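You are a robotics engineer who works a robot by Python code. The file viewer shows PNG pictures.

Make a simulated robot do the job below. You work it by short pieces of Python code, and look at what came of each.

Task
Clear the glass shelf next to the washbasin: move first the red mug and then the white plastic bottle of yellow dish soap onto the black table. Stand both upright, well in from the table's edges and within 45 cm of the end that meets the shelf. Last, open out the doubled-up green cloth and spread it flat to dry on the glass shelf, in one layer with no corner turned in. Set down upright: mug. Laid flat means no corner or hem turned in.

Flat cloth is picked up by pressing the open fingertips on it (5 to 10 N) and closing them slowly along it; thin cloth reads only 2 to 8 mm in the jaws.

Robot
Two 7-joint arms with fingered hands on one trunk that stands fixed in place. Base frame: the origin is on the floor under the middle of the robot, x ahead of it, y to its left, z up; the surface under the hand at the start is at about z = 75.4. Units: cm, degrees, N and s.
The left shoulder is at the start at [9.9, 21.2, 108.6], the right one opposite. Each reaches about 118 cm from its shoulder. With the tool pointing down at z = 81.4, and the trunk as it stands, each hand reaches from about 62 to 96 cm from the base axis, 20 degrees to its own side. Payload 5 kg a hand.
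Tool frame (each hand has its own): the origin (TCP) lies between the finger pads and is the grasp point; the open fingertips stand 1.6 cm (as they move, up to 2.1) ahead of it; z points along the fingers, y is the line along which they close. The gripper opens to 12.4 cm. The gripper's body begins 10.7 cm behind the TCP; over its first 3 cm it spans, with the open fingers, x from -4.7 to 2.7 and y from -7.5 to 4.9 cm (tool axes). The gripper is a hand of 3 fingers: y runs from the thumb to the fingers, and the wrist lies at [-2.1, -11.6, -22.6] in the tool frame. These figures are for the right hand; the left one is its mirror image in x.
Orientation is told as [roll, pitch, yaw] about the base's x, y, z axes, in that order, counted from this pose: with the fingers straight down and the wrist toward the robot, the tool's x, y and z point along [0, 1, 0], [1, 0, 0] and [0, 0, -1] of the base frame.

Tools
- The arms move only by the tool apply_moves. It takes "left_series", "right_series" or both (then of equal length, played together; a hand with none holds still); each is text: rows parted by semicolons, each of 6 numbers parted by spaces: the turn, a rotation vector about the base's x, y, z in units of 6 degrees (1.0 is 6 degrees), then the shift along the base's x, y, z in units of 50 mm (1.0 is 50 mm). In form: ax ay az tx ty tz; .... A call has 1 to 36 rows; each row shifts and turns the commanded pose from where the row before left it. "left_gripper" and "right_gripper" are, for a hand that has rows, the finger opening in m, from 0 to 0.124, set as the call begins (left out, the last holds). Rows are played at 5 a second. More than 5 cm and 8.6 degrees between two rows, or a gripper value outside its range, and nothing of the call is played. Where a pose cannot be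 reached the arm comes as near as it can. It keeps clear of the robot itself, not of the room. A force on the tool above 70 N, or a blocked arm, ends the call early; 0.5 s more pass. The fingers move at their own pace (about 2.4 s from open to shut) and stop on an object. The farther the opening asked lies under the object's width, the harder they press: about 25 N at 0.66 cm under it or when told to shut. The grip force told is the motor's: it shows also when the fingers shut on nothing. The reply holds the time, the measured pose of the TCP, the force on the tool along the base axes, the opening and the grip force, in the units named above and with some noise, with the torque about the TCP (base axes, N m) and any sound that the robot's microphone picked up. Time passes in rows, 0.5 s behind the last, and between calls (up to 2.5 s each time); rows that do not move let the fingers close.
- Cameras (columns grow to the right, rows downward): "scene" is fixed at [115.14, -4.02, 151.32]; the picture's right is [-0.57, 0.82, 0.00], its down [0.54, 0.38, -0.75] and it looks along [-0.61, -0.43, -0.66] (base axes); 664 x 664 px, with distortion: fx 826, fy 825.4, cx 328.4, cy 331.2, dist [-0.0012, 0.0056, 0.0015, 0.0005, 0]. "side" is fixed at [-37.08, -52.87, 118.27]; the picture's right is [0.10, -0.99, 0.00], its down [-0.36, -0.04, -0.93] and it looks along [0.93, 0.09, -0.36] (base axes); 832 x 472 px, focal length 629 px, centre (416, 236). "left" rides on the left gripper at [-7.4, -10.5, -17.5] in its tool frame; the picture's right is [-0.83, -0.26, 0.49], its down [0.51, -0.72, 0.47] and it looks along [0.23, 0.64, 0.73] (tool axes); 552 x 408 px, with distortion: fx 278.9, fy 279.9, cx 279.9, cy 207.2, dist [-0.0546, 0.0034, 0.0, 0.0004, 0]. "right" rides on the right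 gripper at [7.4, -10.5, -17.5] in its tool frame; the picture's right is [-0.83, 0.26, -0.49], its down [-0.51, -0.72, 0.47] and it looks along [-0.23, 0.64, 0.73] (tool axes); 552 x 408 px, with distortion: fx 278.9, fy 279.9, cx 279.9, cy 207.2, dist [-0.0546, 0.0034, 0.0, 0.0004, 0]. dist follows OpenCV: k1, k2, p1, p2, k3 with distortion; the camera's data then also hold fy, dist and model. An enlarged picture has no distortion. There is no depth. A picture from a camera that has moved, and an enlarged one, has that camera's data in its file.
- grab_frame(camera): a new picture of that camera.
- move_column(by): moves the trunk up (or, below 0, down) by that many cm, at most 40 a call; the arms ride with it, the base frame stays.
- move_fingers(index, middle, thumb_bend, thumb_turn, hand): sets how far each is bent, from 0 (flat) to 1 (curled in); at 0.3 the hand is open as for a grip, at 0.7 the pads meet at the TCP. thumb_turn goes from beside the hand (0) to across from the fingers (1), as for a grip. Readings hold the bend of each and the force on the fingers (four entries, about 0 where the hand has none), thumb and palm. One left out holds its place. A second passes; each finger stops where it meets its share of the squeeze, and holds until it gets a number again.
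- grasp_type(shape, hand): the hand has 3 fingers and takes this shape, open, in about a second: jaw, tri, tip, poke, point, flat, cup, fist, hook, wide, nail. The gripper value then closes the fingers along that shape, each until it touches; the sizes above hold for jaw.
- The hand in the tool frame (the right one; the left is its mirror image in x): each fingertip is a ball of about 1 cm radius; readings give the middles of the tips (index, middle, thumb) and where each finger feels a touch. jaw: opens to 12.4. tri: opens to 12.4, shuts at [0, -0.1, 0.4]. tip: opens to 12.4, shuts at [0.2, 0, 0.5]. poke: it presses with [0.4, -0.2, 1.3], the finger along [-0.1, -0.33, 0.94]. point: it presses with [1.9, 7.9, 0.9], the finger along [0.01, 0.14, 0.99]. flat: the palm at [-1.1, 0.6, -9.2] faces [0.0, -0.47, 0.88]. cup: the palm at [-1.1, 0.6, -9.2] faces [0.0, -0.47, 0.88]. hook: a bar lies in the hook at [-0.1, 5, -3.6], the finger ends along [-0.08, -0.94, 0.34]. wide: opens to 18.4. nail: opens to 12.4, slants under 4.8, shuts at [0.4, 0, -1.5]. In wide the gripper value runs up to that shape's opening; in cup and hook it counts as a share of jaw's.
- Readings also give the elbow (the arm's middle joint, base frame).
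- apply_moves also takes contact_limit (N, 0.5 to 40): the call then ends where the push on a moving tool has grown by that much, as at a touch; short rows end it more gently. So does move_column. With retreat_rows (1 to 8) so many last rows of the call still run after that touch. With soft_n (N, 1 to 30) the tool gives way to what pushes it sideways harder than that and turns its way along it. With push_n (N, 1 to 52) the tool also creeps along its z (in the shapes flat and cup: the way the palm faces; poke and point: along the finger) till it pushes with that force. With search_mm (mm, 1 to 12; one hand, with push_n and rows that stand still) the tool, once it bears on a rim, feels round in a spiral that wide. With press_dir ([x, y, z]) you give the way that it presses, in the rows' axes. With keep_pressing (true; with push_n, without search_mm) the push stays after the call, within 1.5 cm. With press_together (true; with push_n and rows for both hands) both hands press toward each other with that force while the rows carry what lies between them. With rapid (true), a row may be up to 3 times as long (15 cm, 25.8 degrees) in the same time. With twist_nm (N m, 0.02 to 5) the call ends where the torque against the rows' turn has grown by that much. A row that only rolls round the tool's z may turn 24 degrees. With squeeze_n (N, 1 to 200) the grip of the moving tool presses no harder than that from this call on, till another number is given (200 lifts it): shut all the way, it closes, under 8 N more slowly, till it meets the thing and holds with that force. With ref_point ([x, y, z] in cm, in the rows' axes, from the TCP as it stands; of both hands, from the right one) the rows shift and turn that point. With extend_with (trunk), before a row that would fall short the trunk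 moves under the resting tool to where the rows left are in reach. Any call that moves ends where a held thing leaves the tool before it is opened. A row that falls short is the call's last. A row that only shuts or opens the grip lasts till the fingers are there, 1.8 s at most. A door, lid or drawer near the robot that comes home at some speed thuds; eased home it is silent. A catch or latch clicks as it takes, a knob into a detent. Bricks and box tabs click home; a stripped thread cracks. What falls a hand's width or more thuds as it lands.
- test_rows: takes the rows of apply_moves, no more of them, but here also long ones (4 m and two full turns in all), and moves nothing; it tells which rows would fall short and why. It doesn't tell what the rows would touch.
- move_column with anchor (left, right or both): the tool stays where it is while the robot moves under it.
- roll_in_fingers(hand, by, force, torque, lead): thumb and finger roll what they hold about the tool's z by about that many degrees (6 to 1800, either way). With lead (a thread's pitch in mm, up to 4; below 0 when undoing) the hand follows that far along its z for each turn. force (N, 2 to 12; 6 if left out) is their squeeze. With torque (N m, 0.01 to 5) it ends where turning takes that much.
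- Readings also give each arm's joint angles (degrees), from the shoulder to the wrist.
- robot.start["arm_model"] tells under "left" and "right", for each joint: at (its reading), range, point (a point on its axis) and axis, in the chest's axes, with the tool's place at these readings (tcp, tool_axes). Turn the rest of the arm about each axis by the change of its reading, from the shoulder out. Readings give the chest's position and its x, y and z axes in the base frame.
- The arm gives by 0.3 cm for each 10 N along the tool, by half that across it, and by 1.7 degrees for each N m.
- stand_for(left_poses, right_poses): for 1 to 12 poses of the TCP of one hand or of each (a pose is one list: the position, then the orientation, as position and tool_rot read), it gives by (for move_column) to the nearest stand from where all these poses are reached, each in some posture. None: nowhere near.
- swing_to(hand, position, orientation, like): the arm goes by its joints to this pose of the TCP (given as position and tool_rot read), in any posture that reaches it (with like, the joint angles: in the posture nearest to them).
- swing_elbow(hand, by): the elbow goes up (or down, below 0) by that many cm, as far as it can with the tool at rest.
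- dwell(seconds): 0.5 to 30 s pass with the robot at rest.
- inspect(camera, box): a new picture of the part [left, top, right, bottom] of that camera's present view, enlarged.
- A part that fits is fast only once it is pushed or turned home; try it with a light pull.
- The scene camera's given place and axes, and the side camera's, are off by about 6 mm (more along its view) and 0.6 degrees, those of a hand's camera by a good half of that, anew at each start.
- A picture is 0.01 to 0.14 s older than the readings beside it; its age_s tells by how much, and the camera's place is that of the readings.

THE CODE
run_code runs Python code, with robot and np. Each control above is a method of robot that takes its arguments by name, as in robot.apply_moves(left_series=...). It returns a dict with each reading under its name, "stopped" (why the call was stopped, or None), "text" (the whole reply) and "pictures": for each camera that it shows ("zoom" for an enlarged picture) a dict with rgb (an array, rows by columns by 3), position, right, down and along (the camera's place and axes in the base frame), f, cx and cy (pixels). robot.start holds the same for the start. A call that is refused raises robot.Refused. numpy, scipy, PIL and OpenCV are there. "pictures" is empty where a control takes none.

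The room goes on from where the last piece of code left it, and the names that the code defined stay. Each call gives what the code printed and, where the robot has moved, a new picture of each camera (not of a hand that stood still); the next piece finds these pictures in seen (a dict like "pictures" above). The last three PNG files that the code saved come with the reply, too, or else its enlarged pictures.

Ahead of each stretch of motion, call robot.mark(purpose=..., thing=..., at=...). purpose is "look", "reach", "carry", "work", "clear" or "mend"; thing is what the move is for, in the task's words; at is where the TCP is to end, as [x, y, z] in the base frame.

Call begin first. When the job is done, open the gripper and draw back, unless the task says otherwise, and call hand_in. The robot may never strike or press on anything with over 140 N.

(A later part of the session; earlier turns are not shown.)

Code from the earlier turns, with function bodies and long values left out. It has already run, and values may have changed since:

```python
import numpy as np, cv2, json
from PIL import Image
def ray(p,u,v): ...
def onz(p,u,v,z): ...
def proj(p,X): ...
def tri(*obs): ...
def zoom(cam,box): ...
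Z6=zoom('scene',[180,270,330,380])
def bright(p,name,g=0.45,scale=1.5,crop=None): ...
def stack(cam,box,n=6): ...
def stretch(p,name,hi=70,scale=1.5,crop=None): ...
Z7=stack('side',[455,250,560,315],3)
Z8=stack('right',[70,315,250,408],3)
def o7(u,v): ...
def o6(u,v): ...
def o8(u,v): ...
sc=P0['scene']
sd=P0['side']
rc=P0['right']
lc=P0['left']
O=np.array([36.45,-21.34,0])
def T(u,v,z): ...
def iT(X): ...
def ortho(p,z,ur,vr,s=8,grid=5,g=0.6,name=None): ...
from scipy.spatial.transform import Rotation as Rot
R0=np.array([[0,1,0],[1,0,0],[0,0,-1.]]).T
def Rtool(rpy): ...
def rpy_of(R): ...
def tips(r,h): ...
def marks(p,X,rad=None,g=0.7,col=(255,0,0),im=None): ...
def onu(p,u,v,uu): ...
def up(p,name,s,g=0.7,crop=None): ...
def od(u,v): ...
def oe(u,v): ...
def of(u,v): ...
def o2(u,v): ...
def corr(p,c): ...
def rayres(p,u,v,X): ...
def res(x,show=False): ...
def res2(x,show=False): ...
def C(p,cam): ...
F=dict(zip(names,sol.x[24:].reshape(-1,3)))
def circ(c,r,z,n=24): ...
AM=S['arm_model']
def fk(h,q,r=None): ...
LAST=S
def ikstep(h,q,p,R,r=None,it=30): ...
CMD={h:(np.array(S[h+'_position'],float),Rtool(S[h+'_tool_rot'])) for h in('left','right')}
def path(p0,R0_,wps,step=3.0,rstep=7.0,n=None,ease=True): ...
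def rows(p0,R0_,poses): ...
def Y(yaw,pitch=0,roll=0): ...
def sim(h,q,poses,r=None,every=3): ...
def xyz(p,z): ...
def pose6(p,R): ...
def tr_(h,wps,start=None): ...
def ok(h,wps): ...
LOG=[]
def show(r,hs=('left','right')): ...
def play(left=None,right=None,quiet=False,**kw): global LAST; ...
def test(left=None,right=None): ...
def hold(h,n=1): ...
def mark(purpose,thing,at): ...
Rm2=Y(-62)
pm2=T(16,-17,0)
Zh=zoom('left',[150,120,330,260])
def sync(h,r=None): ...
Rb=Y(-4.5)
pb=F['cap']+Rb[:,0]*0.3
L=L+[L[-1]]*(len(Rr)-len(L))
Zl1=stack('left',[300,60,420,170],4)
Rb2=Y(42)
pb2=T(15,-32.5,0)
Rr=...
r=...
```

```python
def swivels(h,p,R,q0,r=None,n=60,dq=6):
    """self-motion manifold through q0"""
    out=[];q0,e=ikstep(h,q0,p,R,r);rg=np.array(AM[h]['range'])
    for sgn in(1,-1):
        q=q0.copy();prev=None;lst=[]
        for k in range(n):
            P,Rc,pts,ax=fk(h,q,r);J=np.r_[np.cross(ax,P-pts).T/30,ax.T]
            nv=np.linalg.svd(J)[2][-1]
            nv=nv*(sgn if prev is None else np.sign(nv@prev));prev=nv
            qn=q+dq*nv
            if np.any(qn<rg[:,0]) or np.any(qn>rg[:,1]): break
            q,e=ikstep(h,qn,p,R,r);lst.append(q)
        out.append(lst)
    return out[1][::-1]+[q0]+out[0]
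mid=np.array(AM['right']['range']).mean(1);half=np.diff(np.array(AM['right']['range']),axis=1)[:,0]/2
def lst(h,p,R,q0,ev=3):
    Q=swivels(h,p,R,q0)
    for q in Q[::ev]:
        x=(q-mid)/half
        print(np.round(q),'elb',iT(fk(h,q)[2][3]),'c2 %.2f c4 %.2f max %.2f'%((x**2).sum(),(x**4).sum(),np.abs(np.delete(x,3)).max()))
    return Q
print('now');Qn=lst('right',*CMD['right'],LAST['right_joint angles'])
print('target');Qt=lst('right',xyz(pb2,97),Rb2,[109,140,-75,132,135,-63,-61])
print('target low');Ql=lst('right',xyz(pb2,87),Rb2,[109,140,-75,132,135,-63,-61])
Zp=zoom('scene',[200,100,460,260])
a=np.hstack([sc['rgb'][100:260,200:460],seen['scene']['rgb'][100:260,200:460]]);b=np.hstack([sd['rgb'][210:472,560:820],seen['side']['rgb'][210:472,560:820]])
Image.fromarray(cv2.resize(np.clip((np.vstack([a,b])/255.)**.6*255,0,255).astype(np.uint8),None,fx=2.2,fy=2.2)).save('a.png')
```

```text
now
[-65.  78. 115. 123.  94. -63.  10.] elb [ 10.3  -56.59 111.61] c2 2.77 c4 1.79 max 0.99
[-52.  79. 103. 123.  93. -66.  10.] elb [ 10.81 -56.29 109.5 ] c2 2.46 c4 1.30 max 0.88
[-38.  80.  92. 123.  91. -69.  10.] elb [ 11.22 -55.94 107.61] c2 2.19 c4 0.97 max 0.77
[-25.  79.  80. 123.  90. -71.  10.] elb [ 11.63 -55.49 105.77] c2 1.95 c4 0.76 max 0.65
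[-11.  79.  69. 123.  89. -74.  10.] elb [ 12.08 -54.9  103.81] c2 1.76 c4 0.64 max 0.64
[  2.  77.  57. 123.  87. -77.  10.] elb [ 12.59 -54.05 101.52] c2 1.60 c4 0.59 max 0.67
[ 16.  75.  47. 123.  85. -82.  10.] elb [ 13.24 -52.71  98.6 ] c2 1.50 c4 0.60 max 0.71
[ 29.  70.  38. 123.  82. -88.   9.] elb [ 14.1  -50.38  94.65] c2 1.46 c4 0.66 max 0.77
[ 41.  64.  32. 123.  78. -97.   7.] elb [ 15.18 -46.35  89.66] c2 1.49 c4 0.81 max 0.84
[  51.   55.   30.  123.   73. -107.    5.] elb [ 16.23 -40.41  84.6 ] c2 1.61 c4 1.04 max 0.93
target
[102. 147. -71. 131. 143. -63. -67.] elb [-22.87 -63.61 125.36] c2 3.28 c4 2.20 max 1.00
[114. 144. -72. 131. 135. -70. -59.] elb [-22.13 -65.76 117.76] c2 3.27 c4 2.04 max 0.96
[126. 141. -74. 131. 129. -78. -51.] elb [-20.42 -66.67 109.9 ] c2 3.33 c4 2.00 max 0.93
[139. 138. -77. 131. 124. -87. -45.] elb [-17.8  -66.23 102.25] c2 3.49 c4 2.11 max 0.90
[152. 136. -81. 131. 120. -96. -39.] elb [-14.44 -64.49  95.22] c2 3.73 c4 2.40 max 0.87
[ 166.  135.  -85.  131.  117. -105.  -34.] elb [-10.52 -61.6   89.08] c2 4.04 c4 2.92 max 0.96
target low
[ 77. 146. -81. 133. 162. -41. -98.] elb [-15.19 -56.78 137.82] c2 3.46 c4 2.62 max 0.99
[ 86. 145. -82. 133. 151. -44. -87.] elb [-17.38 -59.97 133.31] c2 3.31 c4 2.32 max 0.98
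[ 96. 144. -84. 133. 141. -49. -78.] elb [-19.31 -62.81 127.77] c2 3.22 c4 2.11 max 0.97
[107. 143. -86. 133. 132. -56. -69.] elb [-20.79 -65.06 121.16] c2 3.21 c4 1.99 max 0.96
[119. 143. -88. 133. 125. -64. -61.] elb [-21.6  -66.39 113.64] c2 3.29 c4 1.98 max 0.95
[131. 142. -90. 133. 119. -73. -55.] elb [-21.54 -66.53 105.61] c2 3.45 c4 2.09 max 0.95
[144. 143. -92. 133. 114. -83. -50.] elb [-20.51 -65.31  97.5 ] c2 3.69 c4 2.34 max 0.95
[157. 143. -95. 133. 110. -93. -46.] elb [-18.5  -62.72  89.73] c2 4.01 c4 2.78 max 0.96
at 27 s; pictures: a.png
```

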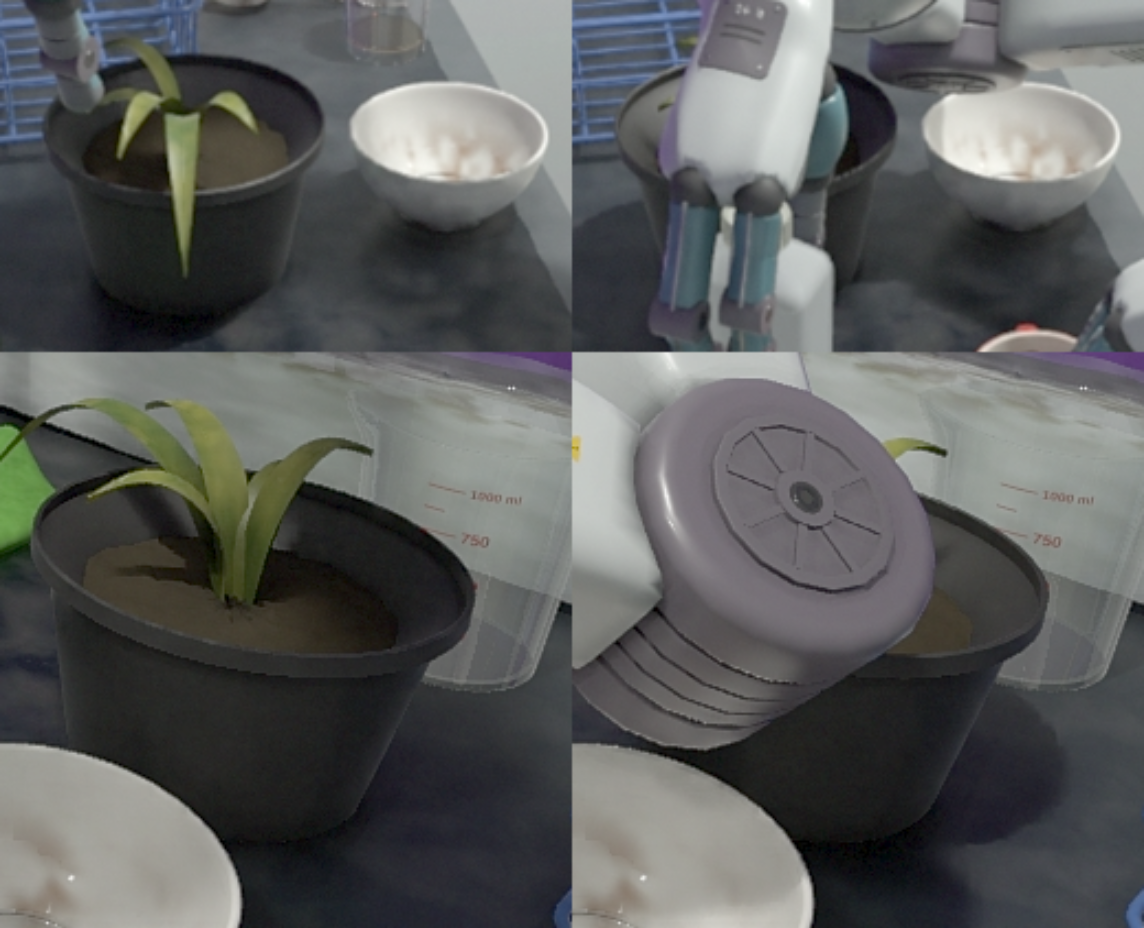

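```python
for r_,h in((LOG[0],'left'),(LOG[2],'left'),(LOG[7],'left'),(LOG[7],'right')):
    print(h,r_[h+'_joint angles'],r_['chest position'])
    Q=swivels(h,np.array(r_[h+'_position']),Rtool(r_[h+'_tool_rot']),r_[h+'_joint angles'],r=r_,dq=4)
    X=(np.array(Q)-mid)/half
    for nm,c in(('c2',(X**2).sum(1)),('c4',(X**4).sum(1))):
        i=c.argmin();print('  ',nm,np.round(Q[i]),iT(fk(h,Q[i],r_)[2][3]))
print('target, this branch');Qt2=lst('right',xyz(pb2,97),Rb2,[-50,39,106,131,129,-78,-51],2)
print('target low');Qt3=lst('right',xyz(pb2,87),Rb2,[-50,39,100,131,129,-78,-51],2)
print(LAST['chest position'],LAST['chest axes'],LAST['trunk travel left (down, up)'])
```

```text
left [120.8, -6.8, -90.1, 85.8, 52.9, -69.8, 60.5] [8.3, -0.01, 109.75]
   c2 [ 96. -13. -64.  86.  29. -88.  40.] [-10.63  30.37  86.68]
   c4 [113.  -7. -82.  86.  46. -76.  55.] [-9.58 36.91 98.3 ]
left [121.1, -15.9, -92.2, 109.2, 51.5, -74.9, 67.5] [8.33, -0.12, 109.68]
   c2 [ 90. -19. -77. 109.  32. -97.  43.] [-10.16  23.46  82.72]
   c4 [116. -16. -90. 109.  49. -79.  64.] [ -5.74  31.02 100.59]
left [130.4, 6.2, -86.2, 120.0, 63.2, -73.1, 64.0] [8.33, 0.04, 110.16]
   c2 [112.   3. -72. 120.  54. -90.  54.] [-14.88  43.58  98.48]
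   c4 [123.   5. -81. 120.  60. -80.  61.] [-15.58  45.89 107.42]
right [-8.8, 132.3, 24.2, 100.4, 80.1, -32.5, 59.1] [8.33, 0.04, 110.16]
   c2 [-13. 127.  32. 101.  77. -38.  57.] [ 24.8  -27.05 126.94]
   c4 [-19. 122.  43. 101.  74. -45.  55.] [ 25.9  -29.09 122.64]
target, this branch
[-64.  37. 107. 131. 134. -71. -57.] elb [-21.93 -65.99 116.54] c2 3.42 c4 2.29 max 0.99
[-56.  39. 106. 131. 130. -76. -52.] elb [-20.79 -66.61 111.29] c2 3.26 c4 2.02 max 0.92
[-48.  41. 104. 131. 126. -82. -48.] elb [-19.24 -66.62 106.1 ] c2 3.13 c4 1.83 max 0.85
[-39.  42. 102. 131. 123. -88. -44.] elb [-17.32 -66.04 101.11] c2 3.01 c4 1.70 max 0.77
[-30.  43. 100. 131. 121. -94. -40.] elb [-15.08 -64.89  96.41] c2 2.92 c4 1.64 max 0.82
[ -21.   44.   97.  131.  119. -100.  -36.] elb [-12.59 -63.21  92.09] c2 2.86 c4 1.63 max 0.87
[ -12.   45.   95.  131.  117. -106.  -33.] elb [ -9.87 -61.05  88.21] c2 2.81 c4 1.69 max 0.93
[  -3.   45.   92.  131.  115. -113.  -30.] elb [ -6.99 -58.45  84.81] c2 2.79 c4 1.80 max 0.98
target low
[-62.  37.  92. 133. 125. -63. -62.] elb [-21.57 -66.35 114.07] c2 3.13 c4 1.98 max 0.97
[-54.  38.  91. 133. 121. -69. -57.] elb [-21.67 -66.63 108.76] c2 2.99 c4 1.73 max 0.90
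[-45.  38.  89. 133. 117. -75. -54.] elb [-21.35 -66.33 103.34] c2 2.87 c4 1.55 max 0.82
[-36.  37.  88. 133. 114. -82. -50.] elb [-20.59 -65.41  97.94] c2 2.78 c4 1.45 max 0.75
[-28.  37.  86. 133. 111. -89. -48.] elb [-19.4  -63.89  92.68] c2 2.72 c4 1.40 max 0.77
[-19.  36.  85. 133. 109. -96. -45.] elb [-17.76 -61.76  87.69] c2 2.69 c4 1.43 max 0.84
[ -10.   36.   83.  133.  106. -103.  -43.] elb [-15.73 -59.05  83.07] c2 2.69 c4 1.52 max 0.90
[  -1.   35.   82.  133.  104. -111.  -40.] elb [-13.32 -55.79  78.94] c2 2.71 c4 1.67 max 0.96
[8.14, 0.05, 110.02] [[0.8087, -0.0004, -0.5882], [0.0001, 1.0, -0.0006], [0.5882, 0.0004, 0.8087]] [-27.7, 28.7]
at 27 s; pictures: none, as the robot has not moved
```

```python
mark('mend','white plastic bottle of yellow dish soap',CMD['right'][0])
r=robot.swing_elbow(hand='right',by=14);LAST=r;show(r,['right']);sync('right')
qa=np.array(r['right_joint angles']);qb,e=ikstep('right',[-48,41,104,131,126,-82,-48],xyz(pb2,97),Rb2)
for s in np.linspace(0,1,9):
    P,R,pts,ax=fk('right',qa+(qb-qa)*s);print(iT(P),'bottom',iT(P+R[:,2]*11.1),rpy_of(R),'elb',iT(pts[3]))
```

```text
t 30.3 stopped: None
  right uvz [34.1  -6.41 97.7 ] rot [0.4, -0.6, 14.3] F [0.3, 0.4, -1.0] w 4.52 gf 13.3 ff [8.9, 5.0, 0.0, 0.0, 14.0, 0.0] 
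     q [-30.9, 79.6, 85.1, 123.2, 90.6, -69.9, 9.9] elb [ 11.51 -55.62 106.84]
  # stops so far: 1
[34.08 -6.38 97.81] bottom [34.09 -6.22 86.71] [ 0.39 -0.72 14.34] elb [ 11.57 -55.73 106.76]
[ 32.37 -10.39  96.81] bottom [ 32.13 -10.41  85.71] [ 1.09  0.66 17.54] elb [  8.36 -58.07 105.62]
[ 30.42 -14.26  96.06] bottom [ 29.99 -14.4   84.97] [ 1.72  1.55 20.88] elb [  4.9  -60.18 104.79]
[ 28.25 -17.94  95.57] bottom [ 27.72 -18.15  84.49] [ 2.18  1.99 24.32] elb [  1.2  -62.04 104.27]
[ 25.88 -21.41  95.35] bottom [ 25.32 -21.65  84.27] [ 2.41  2.05 27.82] elb [ -2.68 -63.62 104.06]
[ 23.34 -24.63  95.39] bottom [ 22.82 -24.86  84.3 ] [ 2.34  1.79 31.35] elb [ -6.71 -64.89 104.17]
[ 20.66 -27.57  95.68] bottom [ 20.25 -27.76  84.59] [ 1.93  1.3  34.89] elb [-10.85 -65.84 104.58]
[ 17.87 -30.21  96.22] bottom [ 17.63 -30.31  85.13] [ 1.15  0.68 38.44] elb [-15.05 -66.43 105.27]
[ 15.  -32.5  97. ] bottom [ 15.  -32.5  85.9] [-0. -0. 42.] elb [-19.27 -66.65 106.24]
at 30 s; pictures: scene, side
```

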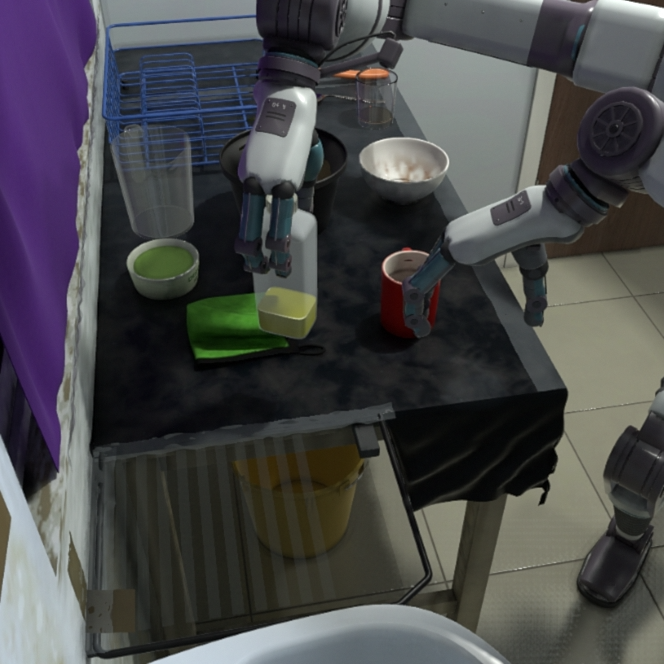

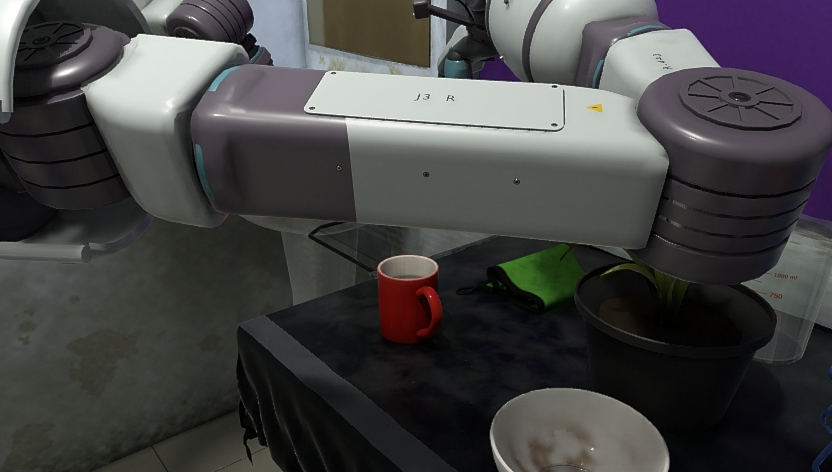

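```python
qb,e=ikstep('right',[-48,41,104,131,126,-82,-48],xyz(pb2,99.5),Rb2);print(qb,e,iT(fk('right',qb)[2][3]))
mark('carry','white plastic bottle of yellow dish soap',xyz(pb2,86.7))
r=robot.swing_to(hand='right',position=[float(x) for x in xyz(pb2,99.5)],orientation=[0,0,42],like=[float(x) for x in qb]);LAST=r;show(r,['right']);sync('right')
print(r.get('right_touch'))
```

```text
[-48.43  41.37 107.93 130.01 128.38 -83.85 -46.18] 3.73679190857088e-06 [-18.5  -66.68 106.88]
t 33.1 stopped: None
  right uvz [ 14.93 -32.53  99.45] rot [-0.2, -0.1, 41.9] F [-0.4, 0.0, -0.2] w 4.52 gf 14.5 ff [8.9, 5.1, 0.0, 0.0, 13.9, 0.0] 
     q [-45.3, 42.0, 107.6, 129.9, 127.4, -85.9, -44.6] elb [-17.95 -66.6  104.9 ]
  # stops so far: 1
[[0.75, 2.39, 0.52], [-1.43, 2.41, 0.49], [0.01, -2.71, 0.32]]
at 33 s; pictures: scene, right, side
```

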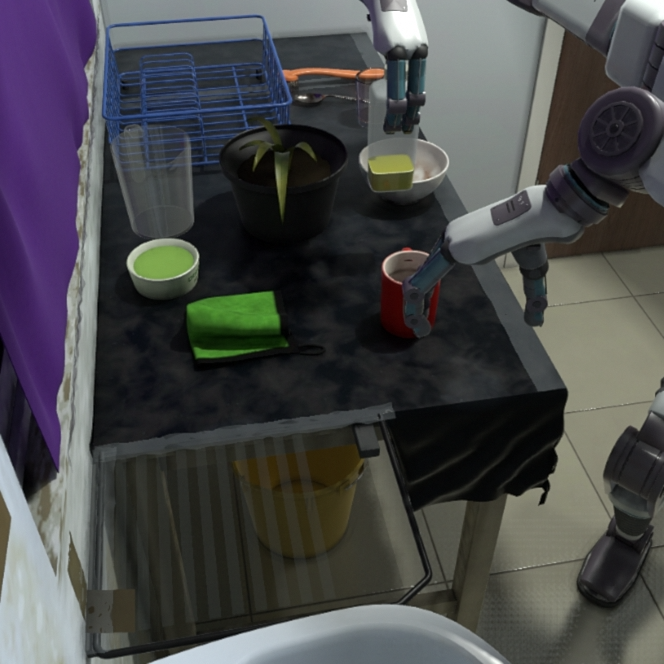

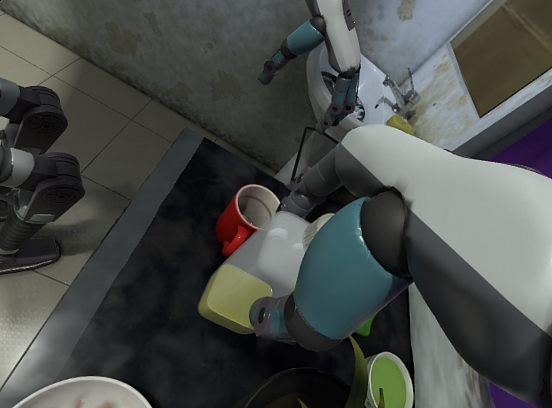

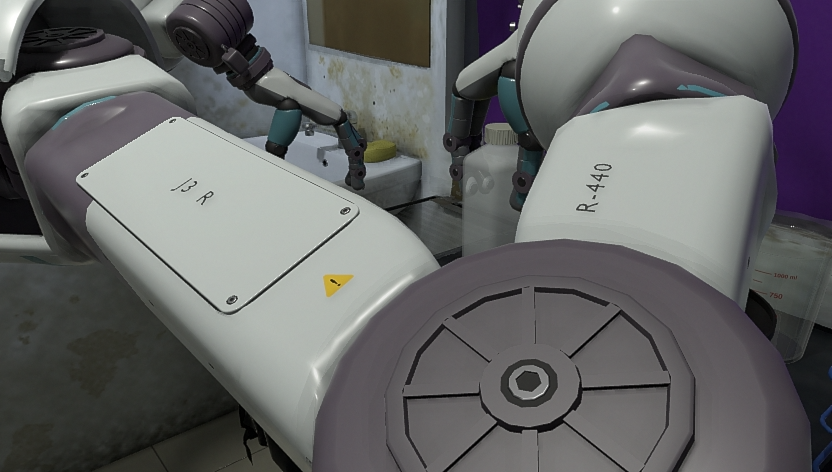

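```python
Rr=path(*CMD['right'],[(xyz(pb2,87.6),Rb2)],step=2.2)
if test(right=Rr):
    r=play(right=Rr)
    if not r['stopped']:
        r=play(right=[(xyz(pb2,87.6-0.2*i),Rb2) for i in range(1,10)],contact_limit=2.5)
        print(r['right_touch'])
```

```text
every row is in reach
t 34.8 stopped: None
  right uvz [ 15.03 -32.42  87.64] rot [0.2, 0.0, 42.0] F [0.1, -1.2, -2.1] w 4.52 gf 14.0 ff [9.0, 4.8, 0.1, 0.0, 13.7, 0.0] 
     q [-42.6, 37.7, 89.6, 132.6, 116.9, -77.9, -52.1] elb [-20.8  -66.23 101.93]
  # right joints allow a turn about the tool's z of: [40.0, -110.0]
  # stops so far: 1
t 36.6 stopped: stopped in row 7 (right hand): the force on the tool changed by as much as was asked; the commanded pose now lies on the row's line, as far along as the tool got
  right uvz [ 15.06 -32.34  86.91] rot [0.1, 0.0, 42.0] F [-1.0, -0.5, 0.2] w 4.53 gf 14.0 ff [8.8, 5.1, 0.1, 0.0, 14.0, 0.1] 
     q [-42.3, 37.5, 88.3, 132.5, 116.0, -77.3, -52.6] elb [-21.3  -66.03 101.47]
  # right joints allow a turn about the tool's z of: [40.0, -120.0]
  # stops so far: 1
  # stopped in row 7 (right hand): the force on the tool changed by as much as was asked; the commanded pose now lies on the row's line, as far along as the tool got
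[[0.82, 2.45, 0.47], [-1.5, 2.45, 0.5], [0.13, -2.69, 0.27]]
at 37 s; pictures: scene, right, side
```

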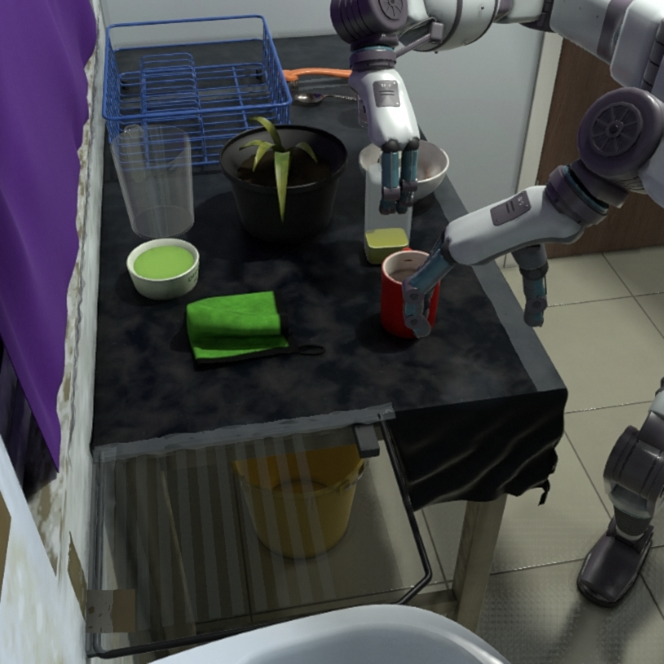

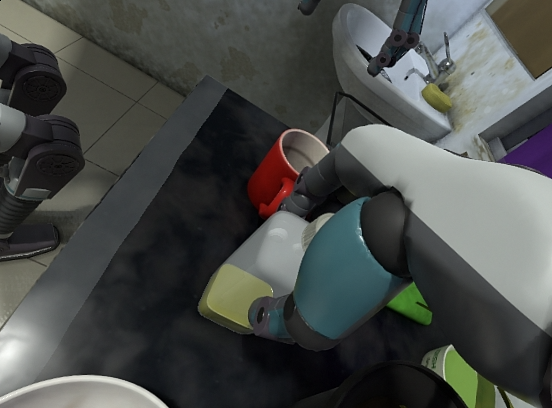

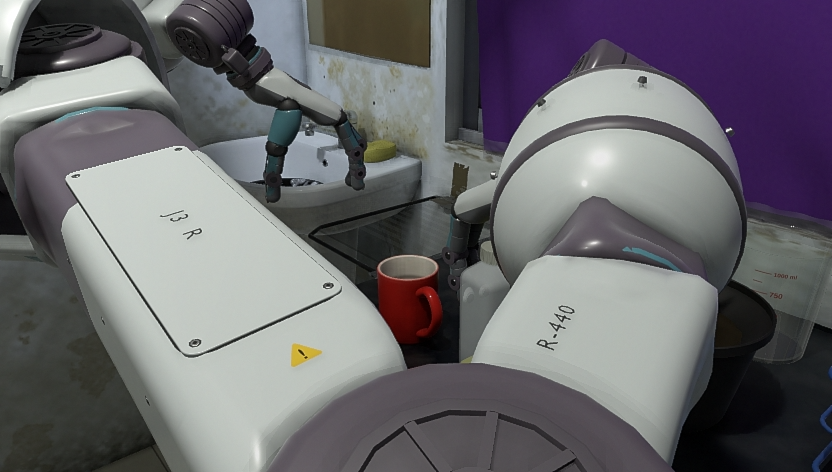

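```python
mark('clear','white plastic bottle of yellow dish soap',xyz(pb2,100))
r=play(right=hold('right',1),right_gripper=0.085);sync('right')
Rr=path(*CMD['right'],[(xyz(pb2,100),Rb2)],step=2.8)
if test(right=Rr):
    r=play(right=Rr);sync('right')
```

```text
t 38.2 stopped: None
  right uvz [ 15.08 -32.34  86.9 ] rot [0.1, 0.0, 42.0] F [0.3, -0.5, 0.7] w 8.48 gf 0.0 ff [0.1, 0.0, 0.1, 0.1, 0.0, 0.1] 
     q [-42.3, 37.6, 88.3, 132.5, 116.0, -77.3, -52.6] elb [-21.3  -66.03 101.47]
  # right joints allow a turn about the tool's z of: [40.0, -120.0]
  # stops so far: 1
every row is in reach
t 39.8 stopped: None
  right uvz [ 15.02 -32.67  99.89] rot [0.1, 0.0, 42.0] F [1.0, 0.6, -0.4] w 8.48 gf 0.0 ff [0.0, 0.1, 0.1, 0.1, 0.1, 0.0] 
     q [-44.2, 42.5, 107.3, 129.7, 127.0, -87.1, -43.9] elb [-17.56 -66.49 104.69]
  # right joints allow a turn about the tool's z of: [50.0, -80.0]
  # stops so far: 1
at 40 s; pictures: scene, right, side
```

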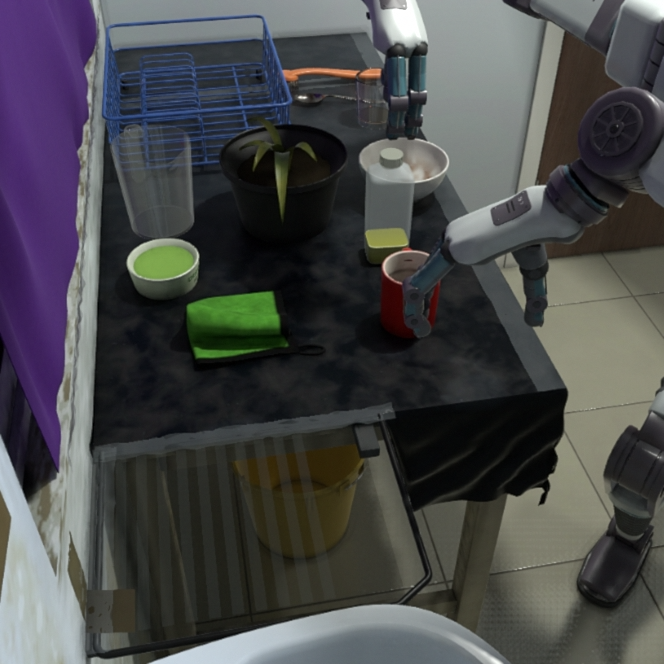

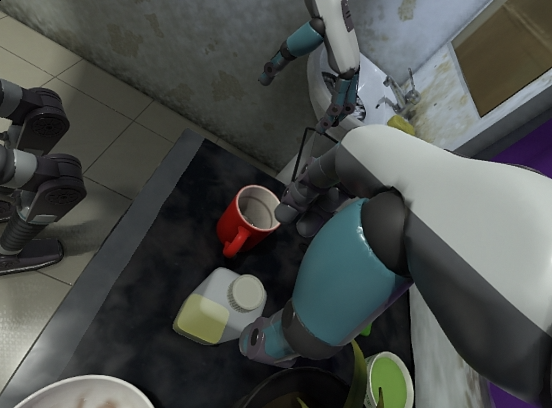

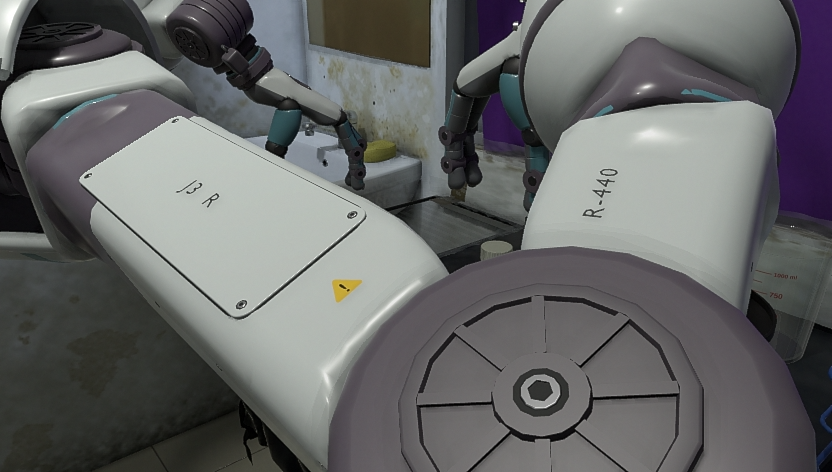

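```python
OBS={'bottle':(15,-32.5,3.8,93.2),'mug':(16,-18,5,85),'pot':(29.3,-44.5,9.7,91),'bowl':(8.5,-50,7.3,82),'jug':(50,-50,6.5,92)}
def clear(h,q,r=None):
    P,R,pts,ax=fk(h,q,r);sh,el,wr=pts[1],pts[3],pts[5]
    sp=[(sh+(el-sh)*s,7.5) for s in np.linspace(.2,.9,6)]+[(el,10)]+[(el+(wr-el)*s,rr) for s,rr in((.2,7.5),(.4,9),(.55,9.5),(.7,8),(.85,6.5),(1,6.5))]
    sx=1 if h=='right' else -1
    sp+=[(P+R@np.array(v),rr) for v,rr in(([-2.1*sx,-7,-16.5],4),([-1*sx,-1,-12],4),([7.4*sx,-10.5,-17.5],2.5),([0,-5,-8],2.5))]
    best=(99,'')
    for c,rr in sp:
        c=iT(c)
        for n,(u,v,ro,zt) in OBS.items():
            d=np.hypot(max(np.hypot(c[0]-u,c[1]-v)-ro,0),max(c[2]-zt,0))-rr
            best=min(best,(round(d,1),n))
        for n,(u0,u1,v0,v1,zt) in dict(table=(-1,60,-130,0,75.6),shelf=(23.5,60,0,26,75.8),basin=(19,60,28,80,85),wall=(59,99,-200,200,300)).items():
            d=np.linalg.norm([max(u0-c[0],0,c[0]-u1),max(v0-c[1],0,c[1]-v1),max(c[2]-zt,0)])-rr
            best=min(best,(round(d,1),n))
    return best
def cost(q): x=(q-mid)/half; return (x**2).sum()*0.5+(x**4).sum()
def gcost(q): x=(q-mid)/half; return (x+4*x**3)/half
def settle(h,q,p,R,r=None,n=60,gain=1500,mx=6):
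    rg=np.array(AM[h]['range']);q,e=ikstep(h,q,p,R,r)
    for k in range(n):
        P,Rc,pts,ax=fk(h,q,r);J=np.r_[np.cross(ax,P-pts).T/30,ax.T];nv=np.linalg.svd(J)[2][-1]
        s=np.clip(-gain*(gcost(q)@nv),-mx,mx)
        if abs(s)<0.1: break
        q,e=ikstep(h,np.clip(q+s*nv,rg[:,0],rg[:,1]),p,R,r,it=6)
    return q,e
def minima(h,p,R,r=None,N=14):
    rng=np.random.default_rng(0);out=[]
    for k in range(N):
        q,e=ikstep(h,mid+half*rng.uniform(-.8,.8,7),p,R,r,it=60)
        if e>0.01: continue
        q,e=settle(h,q,p,R,r)
        if e<0.01 and not any(np.abs(q-o).max()<15 for o in out): out.append(q)
    for q in sorted(out,key=cost): print('   ',np.round(q),'elb',iT(fk(h,q,r)[2][3]),'cost %.2f'%cost(q),clear(h,q,r))
    return out
def TY(ang,tilt=0,roll=0):
    """heading in table frame (0 = toward wall), tilt: fingers lean forward; roll about heading (+: fingers lean to +V)"""
    return Rot.from_euler('z',ang-45,degrees=True).as_matrix()@Rot.from_euler('x',roll,degrees=True).as_matrix()@Rot.from_euler('y',-tilt,degrees=True).as_matrix()@R0
for nm,p,R in[('lay t0',T(29.5,1.5,78),TY(0)),('lay t30',T(29.5,1.5,78),TY(0,30)),('lay t30 toe',T(29.5,1.5,78),TY(20,30)),('lay t30 toe-',T(29.5,1.5,78),TY(-15,30)),('hang',T(50,1.5,103),TY(0,30)),('hang t60',T(50,1.5,103),TY(0,60)),('B',T(42,5,100),TY(0,20,60))]:
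    print(nm);minima('right',p,R)
```

```text
lay t0
    [ -5. 110.  21. 135.  48. -76. 115.] elb [ 22.43 -40.08 120.21] cost 2.29 (np.float64(7.7), 'shelf')
    [  79.   79.  -53.  135. -139.   94.  -83.] elb [ 20.54 -44.83 102.22] cost 2.91 (np.float64(-0.1), 'bottle')
lay t30
    [ 30.  18.   3. 142. -29. -88.  40.] elb [ -9.2  -30.15  63.64] cost 2.25 (np.float64(-7.8), 'table')
lay t30 toe
lay t30 toe-
    [ -22.  138.   20.  138. -139.  104.  -20.] elb [ 26.04 -17.62 125.53] cost 4.45 (np.float64(4.4), 'shelf')
    [ 144.   58. -140.  138. -150.  115.  -37.] elb [ 27.76 -27.36 115.04] cost 5.71 (np.float64(4.4), 'shelf')
hang
    [ 77.  71. -22. 121.  20. -96.  66.] elb [ 22.3  -40.44  98.38] cost 1.42 (np.float64(-2.6), 'pot')
    [  20.  118.   11.  121. -141.   73.  -76.] elb [ 17.56 -41.31 130.32] cost 2.30 (np.float64(11.9), 'wall')
    [  98.   78.  -48.  121. -154.   92. -105.] elb [ 22.13 -42.97 105.43] cost 2.91 (np.float64(4.4), 'pot')
hang t60
    [ -7. 104.  31. 127.  -6. -93. 107.] elb [ 21.56 -42.97 116.92] cost 2.11 (np.float64(10.7), 'bottle')
B
    [ 37.  47.  22. 133.  24. -70.  95.] elb [  9.23 -41.27  77.7 ] cost 1.49 (np.float64(-9.0), 'bottle')
    [ 136.   97. -102.  133. -164.   53.  -36.] elb [ 13.25 -54.1  108.  ] cost 3.65 (np.float64(4.6), 'bottle')
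    [164. -13. 128. 133. 157.  76. 112.] elb [  2.53  14.26 136.61] cost 6.21 (np.float64(15.9), 'mug')
at 40 s; pictures: none, as the robot has not moved
```

```python
def fake(dz,tilt,x=None):
    t=np.radians(tilt);x=8.3*tilt/36 if x is None else x
    return {'chest position':[x,0,110+dz],'chest axes':[[np.cos(t),0,-np.sin(t)],[0,1,0],[np.sin(t),0,np.cos(t)]]}
for dz,tl_ in((25,36),(25,10)):
    rr=fake(dz,tl_);print('=====',dz,tl_)
    for nm,p,R in[('lay t0',T(29.5,1.5,78),TY(0)),('lay t30',T(29.5,1.5,78),TY(10,30)),('hang',T(50,1.5,103),TY(10,30)),('B',T(42,5,100),TY(0,20,60)),('B2',T(40,12,105),TY(10,30,40))]:
        print(nm);minima('right',p,R,rr,N=8)
    for nm,p,R in[('L A',T(33,-13,77),TY(-10)),('L up',T(42,15,120),TY(-10,30)),('L lay',T(29.5,24,78),TY(-10,30)),('L hang',T(50,24,103),TY(-10,30))]:
        print(nm);minima('left',p,R,rr,N=8)
```

```text
===== 25 36
lay t0
    [  65.   69.  -66.  119. -162.   79.  -73.] elb [ 19.69 -41.72 117.03] cost 2.57 (np.float64(7.7), 'shelf')
    [-48. 121.  32. 119.  25. -67. 137.] elb [ 28.07 -28.5  133.48] cost 2.78 (np.float64(7.7), 'shelf')
lay t30
hang
    [-18. 105.  25. 119.   7. -67. 115.] elb [ 22.78 -41.77 139.44] cost 1.58 (np.float64(11.6), 'wall')
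B
    [ 23.  26.  19. 122.  10. -42.  85.] elb [ -7.72 -38.68  91.68] cost 0.91 (np.float64(-0.2), 'bottle')
    [  27.   17.   24.  122. -164.   45. -111.] elb [-10.97 -32.11  88.46] cost 2.71 (np.float64(1.9), 'bottle')
B2
    [-31. 107.  34. 127.  -8. -69. 159.] elb [ 24.1  -39.69 137.24] cost 2.82 (np.float64(20.5), 'wall')
L A
    [  95.  -23. -105.   66. -145.   51. -126.] elb [ -7.87  21.74 111.13] cost 3.79 (np.float64(5.9), 'mug')
L up
    [ 123.    5.  -86.   89. -139.   39. -130.] elb [-15.3   45.51 131.22] cost 2.60 (np.float64(19.6), 'wall')
L lay
    [ 103.   15. -112.   83.  148.   22.  -70.] elb [-24.82  47.86 114.1 ] cost 2.23 (np.float64(-0.6), 'basin')
L hang
    [ 115.   -1.  -96.   63. -132.   16. -142.] elb [-12.62  41.43 124.72] cost 2.77 (np.float64(11.6), 'wall')
===== 25 10
lay t0
    [ 16.  50. -27. 112.  10. -83.  81.] elb [  6.85 -43.45 103.27] cost 1.02 (np.float64(0.6), 'bottle')
    [  52.   66.  -77.  112. -159.   76.  -73.] elb [ 18.15 -41.29 118.17] cost 2.33 (np.float64(7.7), 'shelf')
    [ 102.  -23.  141.  112.   -9.  -34. -100.] elb [ -2.79  20.92 133.27] cost 3.49 (np.float64(7.7), 'shelf')
lay t30
    [ -5.  26.  -7. 114. -36. -57.  68.] elb [-13.61 -42.47  91.96] cost 0.88 (np.float64(3.3), 'mug')
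hang
    [ 20.  43.  -0. 111.  -3. -68.  49.] elb [  6.8  -38.85 100.62] cost 0.64 (np.float64(-0.1), 'bottle')
    [-48. 115.  25. 111.  10. -63. 122.] elb [ 21.46 -38.75 143.45] cost 2.19 (np.float64(11.6), 'wall')
B
    [  5.  25.  15. 115.   9. -42.  83.] elb [ -8.28 -38.01  91.61] cost 0.80 (np.float64(0.2), 'bottle')
    [  10.   12.   24.  115. -164.   45. -119.] elb [-12.82 -28.35  88.09] cost 2.77 (np.float64(3.6), 'bottle')
    [ 90. -23. 117. 115.  11. -78. -46.] elb [ -2.67  19.82 125.06] cost 3.07 (np.float64(15.9), 'mug')
B2
L A
    [  67.  -23. -101.   57. -143.   47. -136.] elb [-12.17  16.91 111.04] cost 3.76 (np.float64(5.9), 'mug')
L up
    [ 84.   1. -70.  79.  45. -43.  27.] elb [-17.95  38.13 123.  ] cost 0.89 (np.float64(19.6), 'wall')
    [ 102.    3.  -93.   79. -131.   29. -131.] elb [-18.23  40.53 135.84] cost 2.36 (np.float64(19.6), 'wall')
L lay
    [ 52.  12. -69.  73.  43. -15.   0.] elb [-34.31  34.98 100.11] cost 0.51 (np.float64(-0.6), 'basin')
    [  59.   14.  -81.   73. -155.   11. -152.] elb [-32.82  38.34 104.01] cost 2.74 (np.float64(-0.6), 'basin')
L hang
    [ 100.  -10. -123.   48.   36.    2.   77.] elb [-11.77  32.09 132.97] cost 2.08 (np.float64(11.6), 'wall')
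    [ 101.  -11. -125.   48. -125.   -3. -120.] elb [-11.56  31.77 133.53] cost 3.09 (np.float64(11.6), 'wall')
at 40 s; pictures: none, as the robot has not moved
```

```python
c6=C(Z6,'scene');c8=C(Z8,'right');c7=C(Z7,'side');cl=C(Zl1,'left')
def L1(u,v): return (cl,u/2,v/2)
def S6(u,v): return (c6,u/1.5,v/1.5)
def R8(u,v): return (c8,u/2,v/2)
def D7(u,v): return (c7,u/1.4,v/1.4)
for n,o in dict(A=[L1(507,706),S6(790,680),R8(258,410)],greenA=[L1(508,643),S6(725,641),R8(338,440)],fold=[L1(178,456),S6(105,755),R8(826,133)],greenF=[L1(205,430),S6(105,720),R8(845,171)],B=[L1(778,470),D7(650,545),R8(370,768)],Sb=[L1(610,585),S6(730,525),R8(328,558)]).items():
    X,e=tri(*o);print(n,iT(X),e)
im=np.hstack([ortho(c6,76.2,(27,50),(-21,-8),24,grid=2),ortho(cl,76.2,(27,50),(-21,-8),24,grid=2,g=0.4)])
im2=np.hstack([ortho(c8,76.2,(27,50),(-21,-8),24,grid=2,g=0.5),ortho(c7,76.2,(27,50),(-21,-8),24,grid=2,g=0.5)])
Image.fromarray(np.vstack([im,im2])).save('a.png')
crc=C(rc,'right');clc=C(lc,'left')
Image.fromarray(np.hstack([ortho(clc,85,(10,62),(15,60),10),ortho(crc,85,(10,62),(15,60),10)])).save('b.png')
```

```text
A [ 32.06 -12.79  75.73] [0.09, 0.07, 0.04]
greenA [ 33.3  -13.95  75.92] [0.09, 0.13, 0.13]
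fold [ 45.71 -12.11  76.38] [0.15, 0.18, 0.12]
greenF [ 45.76 -13.15  76.41] [0.15, 0.11, 0.1]
B [ 32.64 -20.49  75.67] [0.02, 0.01, 0.02]
Sb [ 32.6  -16.26  76.56] [0.32, 0.29, 0.1]
at 40 s; pictures: a.png, b.png
```

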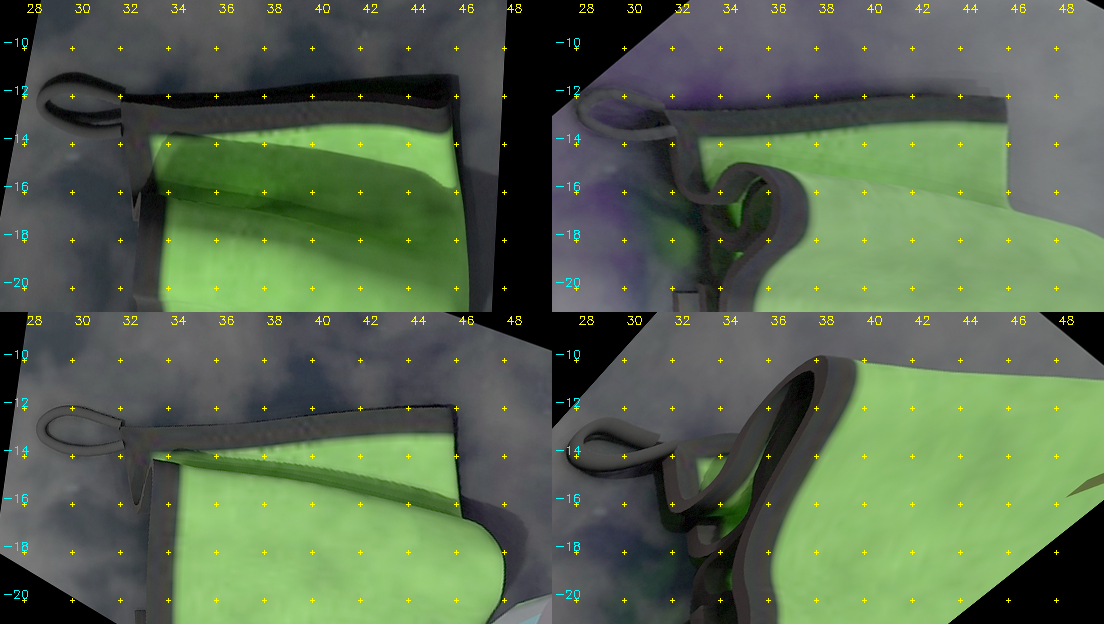

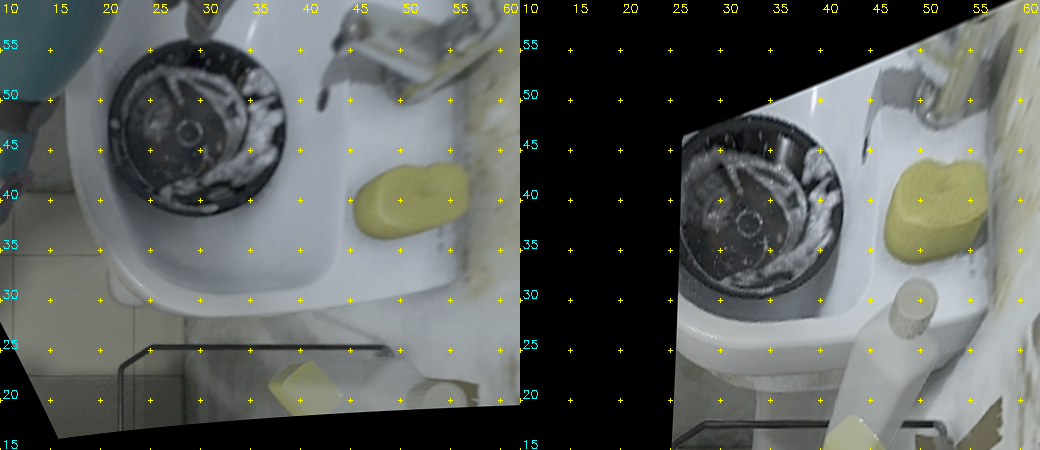

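```python
mark('reach','green cloth',T(36.1,-13.5,77.3))
r=robot.grasp_type(shape='tip',hand='left');LAST=r;print(r['left_fingertips'],r['left_bend'],r['left_grip_width']);sync('left')
RA=TY(2,0)
L=path(*CMD['left'],[(T(29,-8,87),TY(-3)),(T(36.1,-12.9,80.5),RA)],step=2.6)
q=np.array(LAST['left_joint angles'])
for p,R in L: q,e=ikstep('left',q,p,R)
print(len(L),np.round(q),clear('left',q))
if test(left=L):
    r=play(left=L,left_gripper=0.045)
    print(r['left_fingertips'],iT(tips(r,'left')))
    Zl2=stack('left',[220,190,380,350],3);cl2=C(Zl2,'left')
    Image.fromarray(cv2.resize(marks(cl2,np.r_[tips(r,'left'),[T(33,-13.7,75.8),T(39.3,-13.3,76)]],g=0.4),None,fx=2,fy=2)).save('a.png')
```

```text
[[-0.14, 7.06, 0.3], [1.3, -0.41, -5.51], [-0.09, -7.15, 0.24]] [0.3, 0.92, 0.33, 0.97] 11.79
14 [100. -22. -76.  79.  31. -85.  53.] (np.float64(10.1), 'table')
left hand would fall short: row 14 (row 14: joint 2 at its end (1 is at the shoulder); short by 1.6 cm and 1.0 degrees; no clear posture reaches the last pose from here; it does with the tool turned by [-10.0, -11.0, 0.0] degrees about the base axes; with extend_with the robot looks for a place from which the rows are in reach)
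left fingertips at the last pose, as now bent (base frame): [[58.0, -60.8, 80.1], [53.4, -54.6, 86.1], [47.5, -51.0, 80.2]]
at 42 s; pictures: scene, left, side
```

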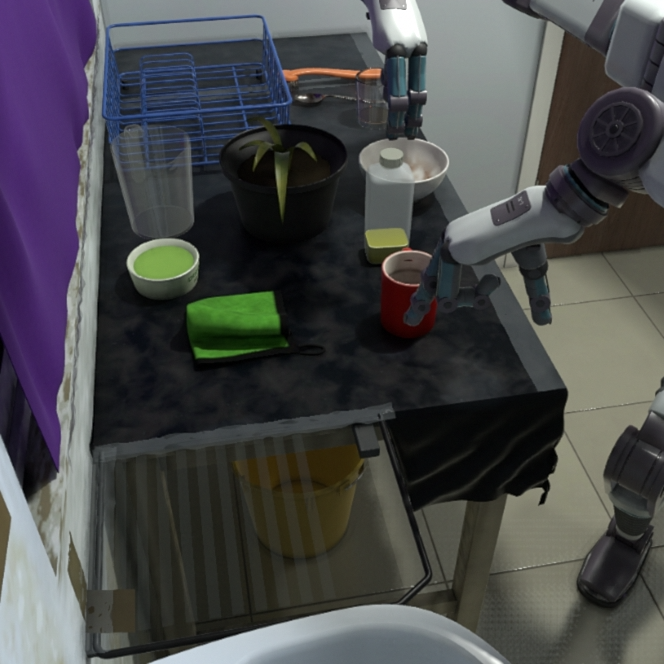

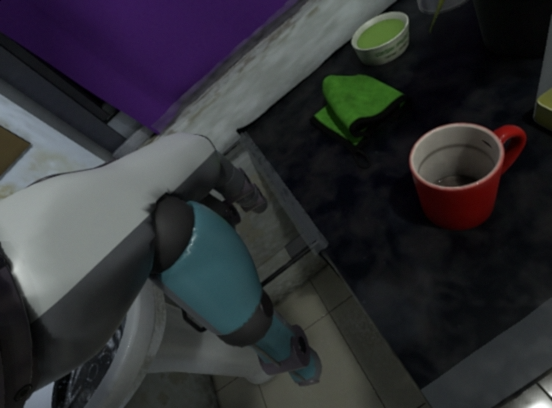

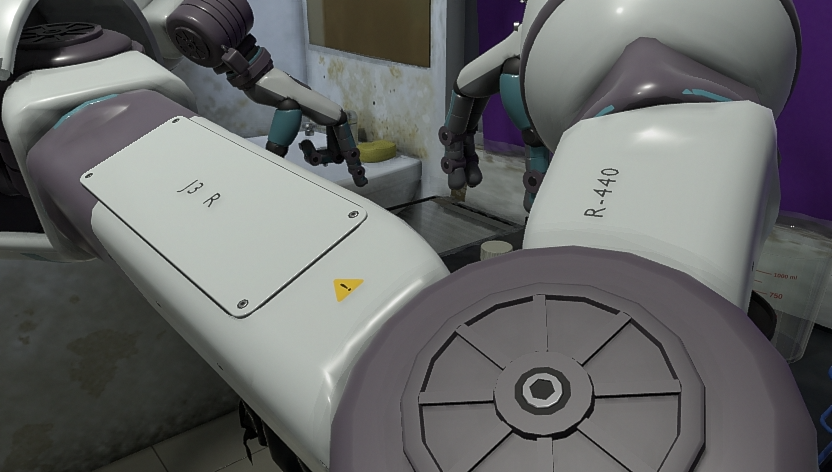

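```python
RA=TY(2,0,-15)
L=path(*CMD['left'],[(T(29,-7,87),TY(-3,0,-10)),(T(36.1,-12.5,80.3),RA)],step=2.6)
test(left=L+[(T(36.1,-13.3,76.8),RA)])
if test(left=L):
    r=play(left=L,left_gripper=0.045)
    print(r['left_fingertips'],iT(tips(r,'left')))
    Zl2=stack('left',[220,190,380,350],3);cl2=C(Zl2,'left')
    Image.fromarray(cv2.resize(marks(cl2,np.r_[tips(r,'left'),[T(33,-13.7,75.8),T(39.3,-13.3,76)]],g=0.4),None,fx=2,fy=2)).save('a.png')
```

```text
every row is in reach
every row is in reach
t 47.6 stopped: None
  left uvz [ 36.08 -12.4   80.15] rot [-15.2, 0.1, -43.0] F [-0.5, -0.2, 0.5] w 4.36 gf 0.1 ff [0.1, 0.1, 0.0, 0.1, 0.0, 0.0] 
     q [116.3, -19.0, -91.1, 79.5, 54.8, -59.4, 67.8] elb [ -4.73  28.09 101.78]
  # left joints allow a turn about the tool's z of: [80.0, -20.0]
  # stops so far: 1
[[-0.15, 3.24, 0.54], [1.32, -0.35, -5.67], [-0.01, -3.26, 0.37]] [[ 39.33 -12.57  79.66]
 [ 35.65  -9.65  85.28]
 [ 32.83 -12.62  79.8 ]]
at 48 s; pictures: scene, left, side, a.png
```

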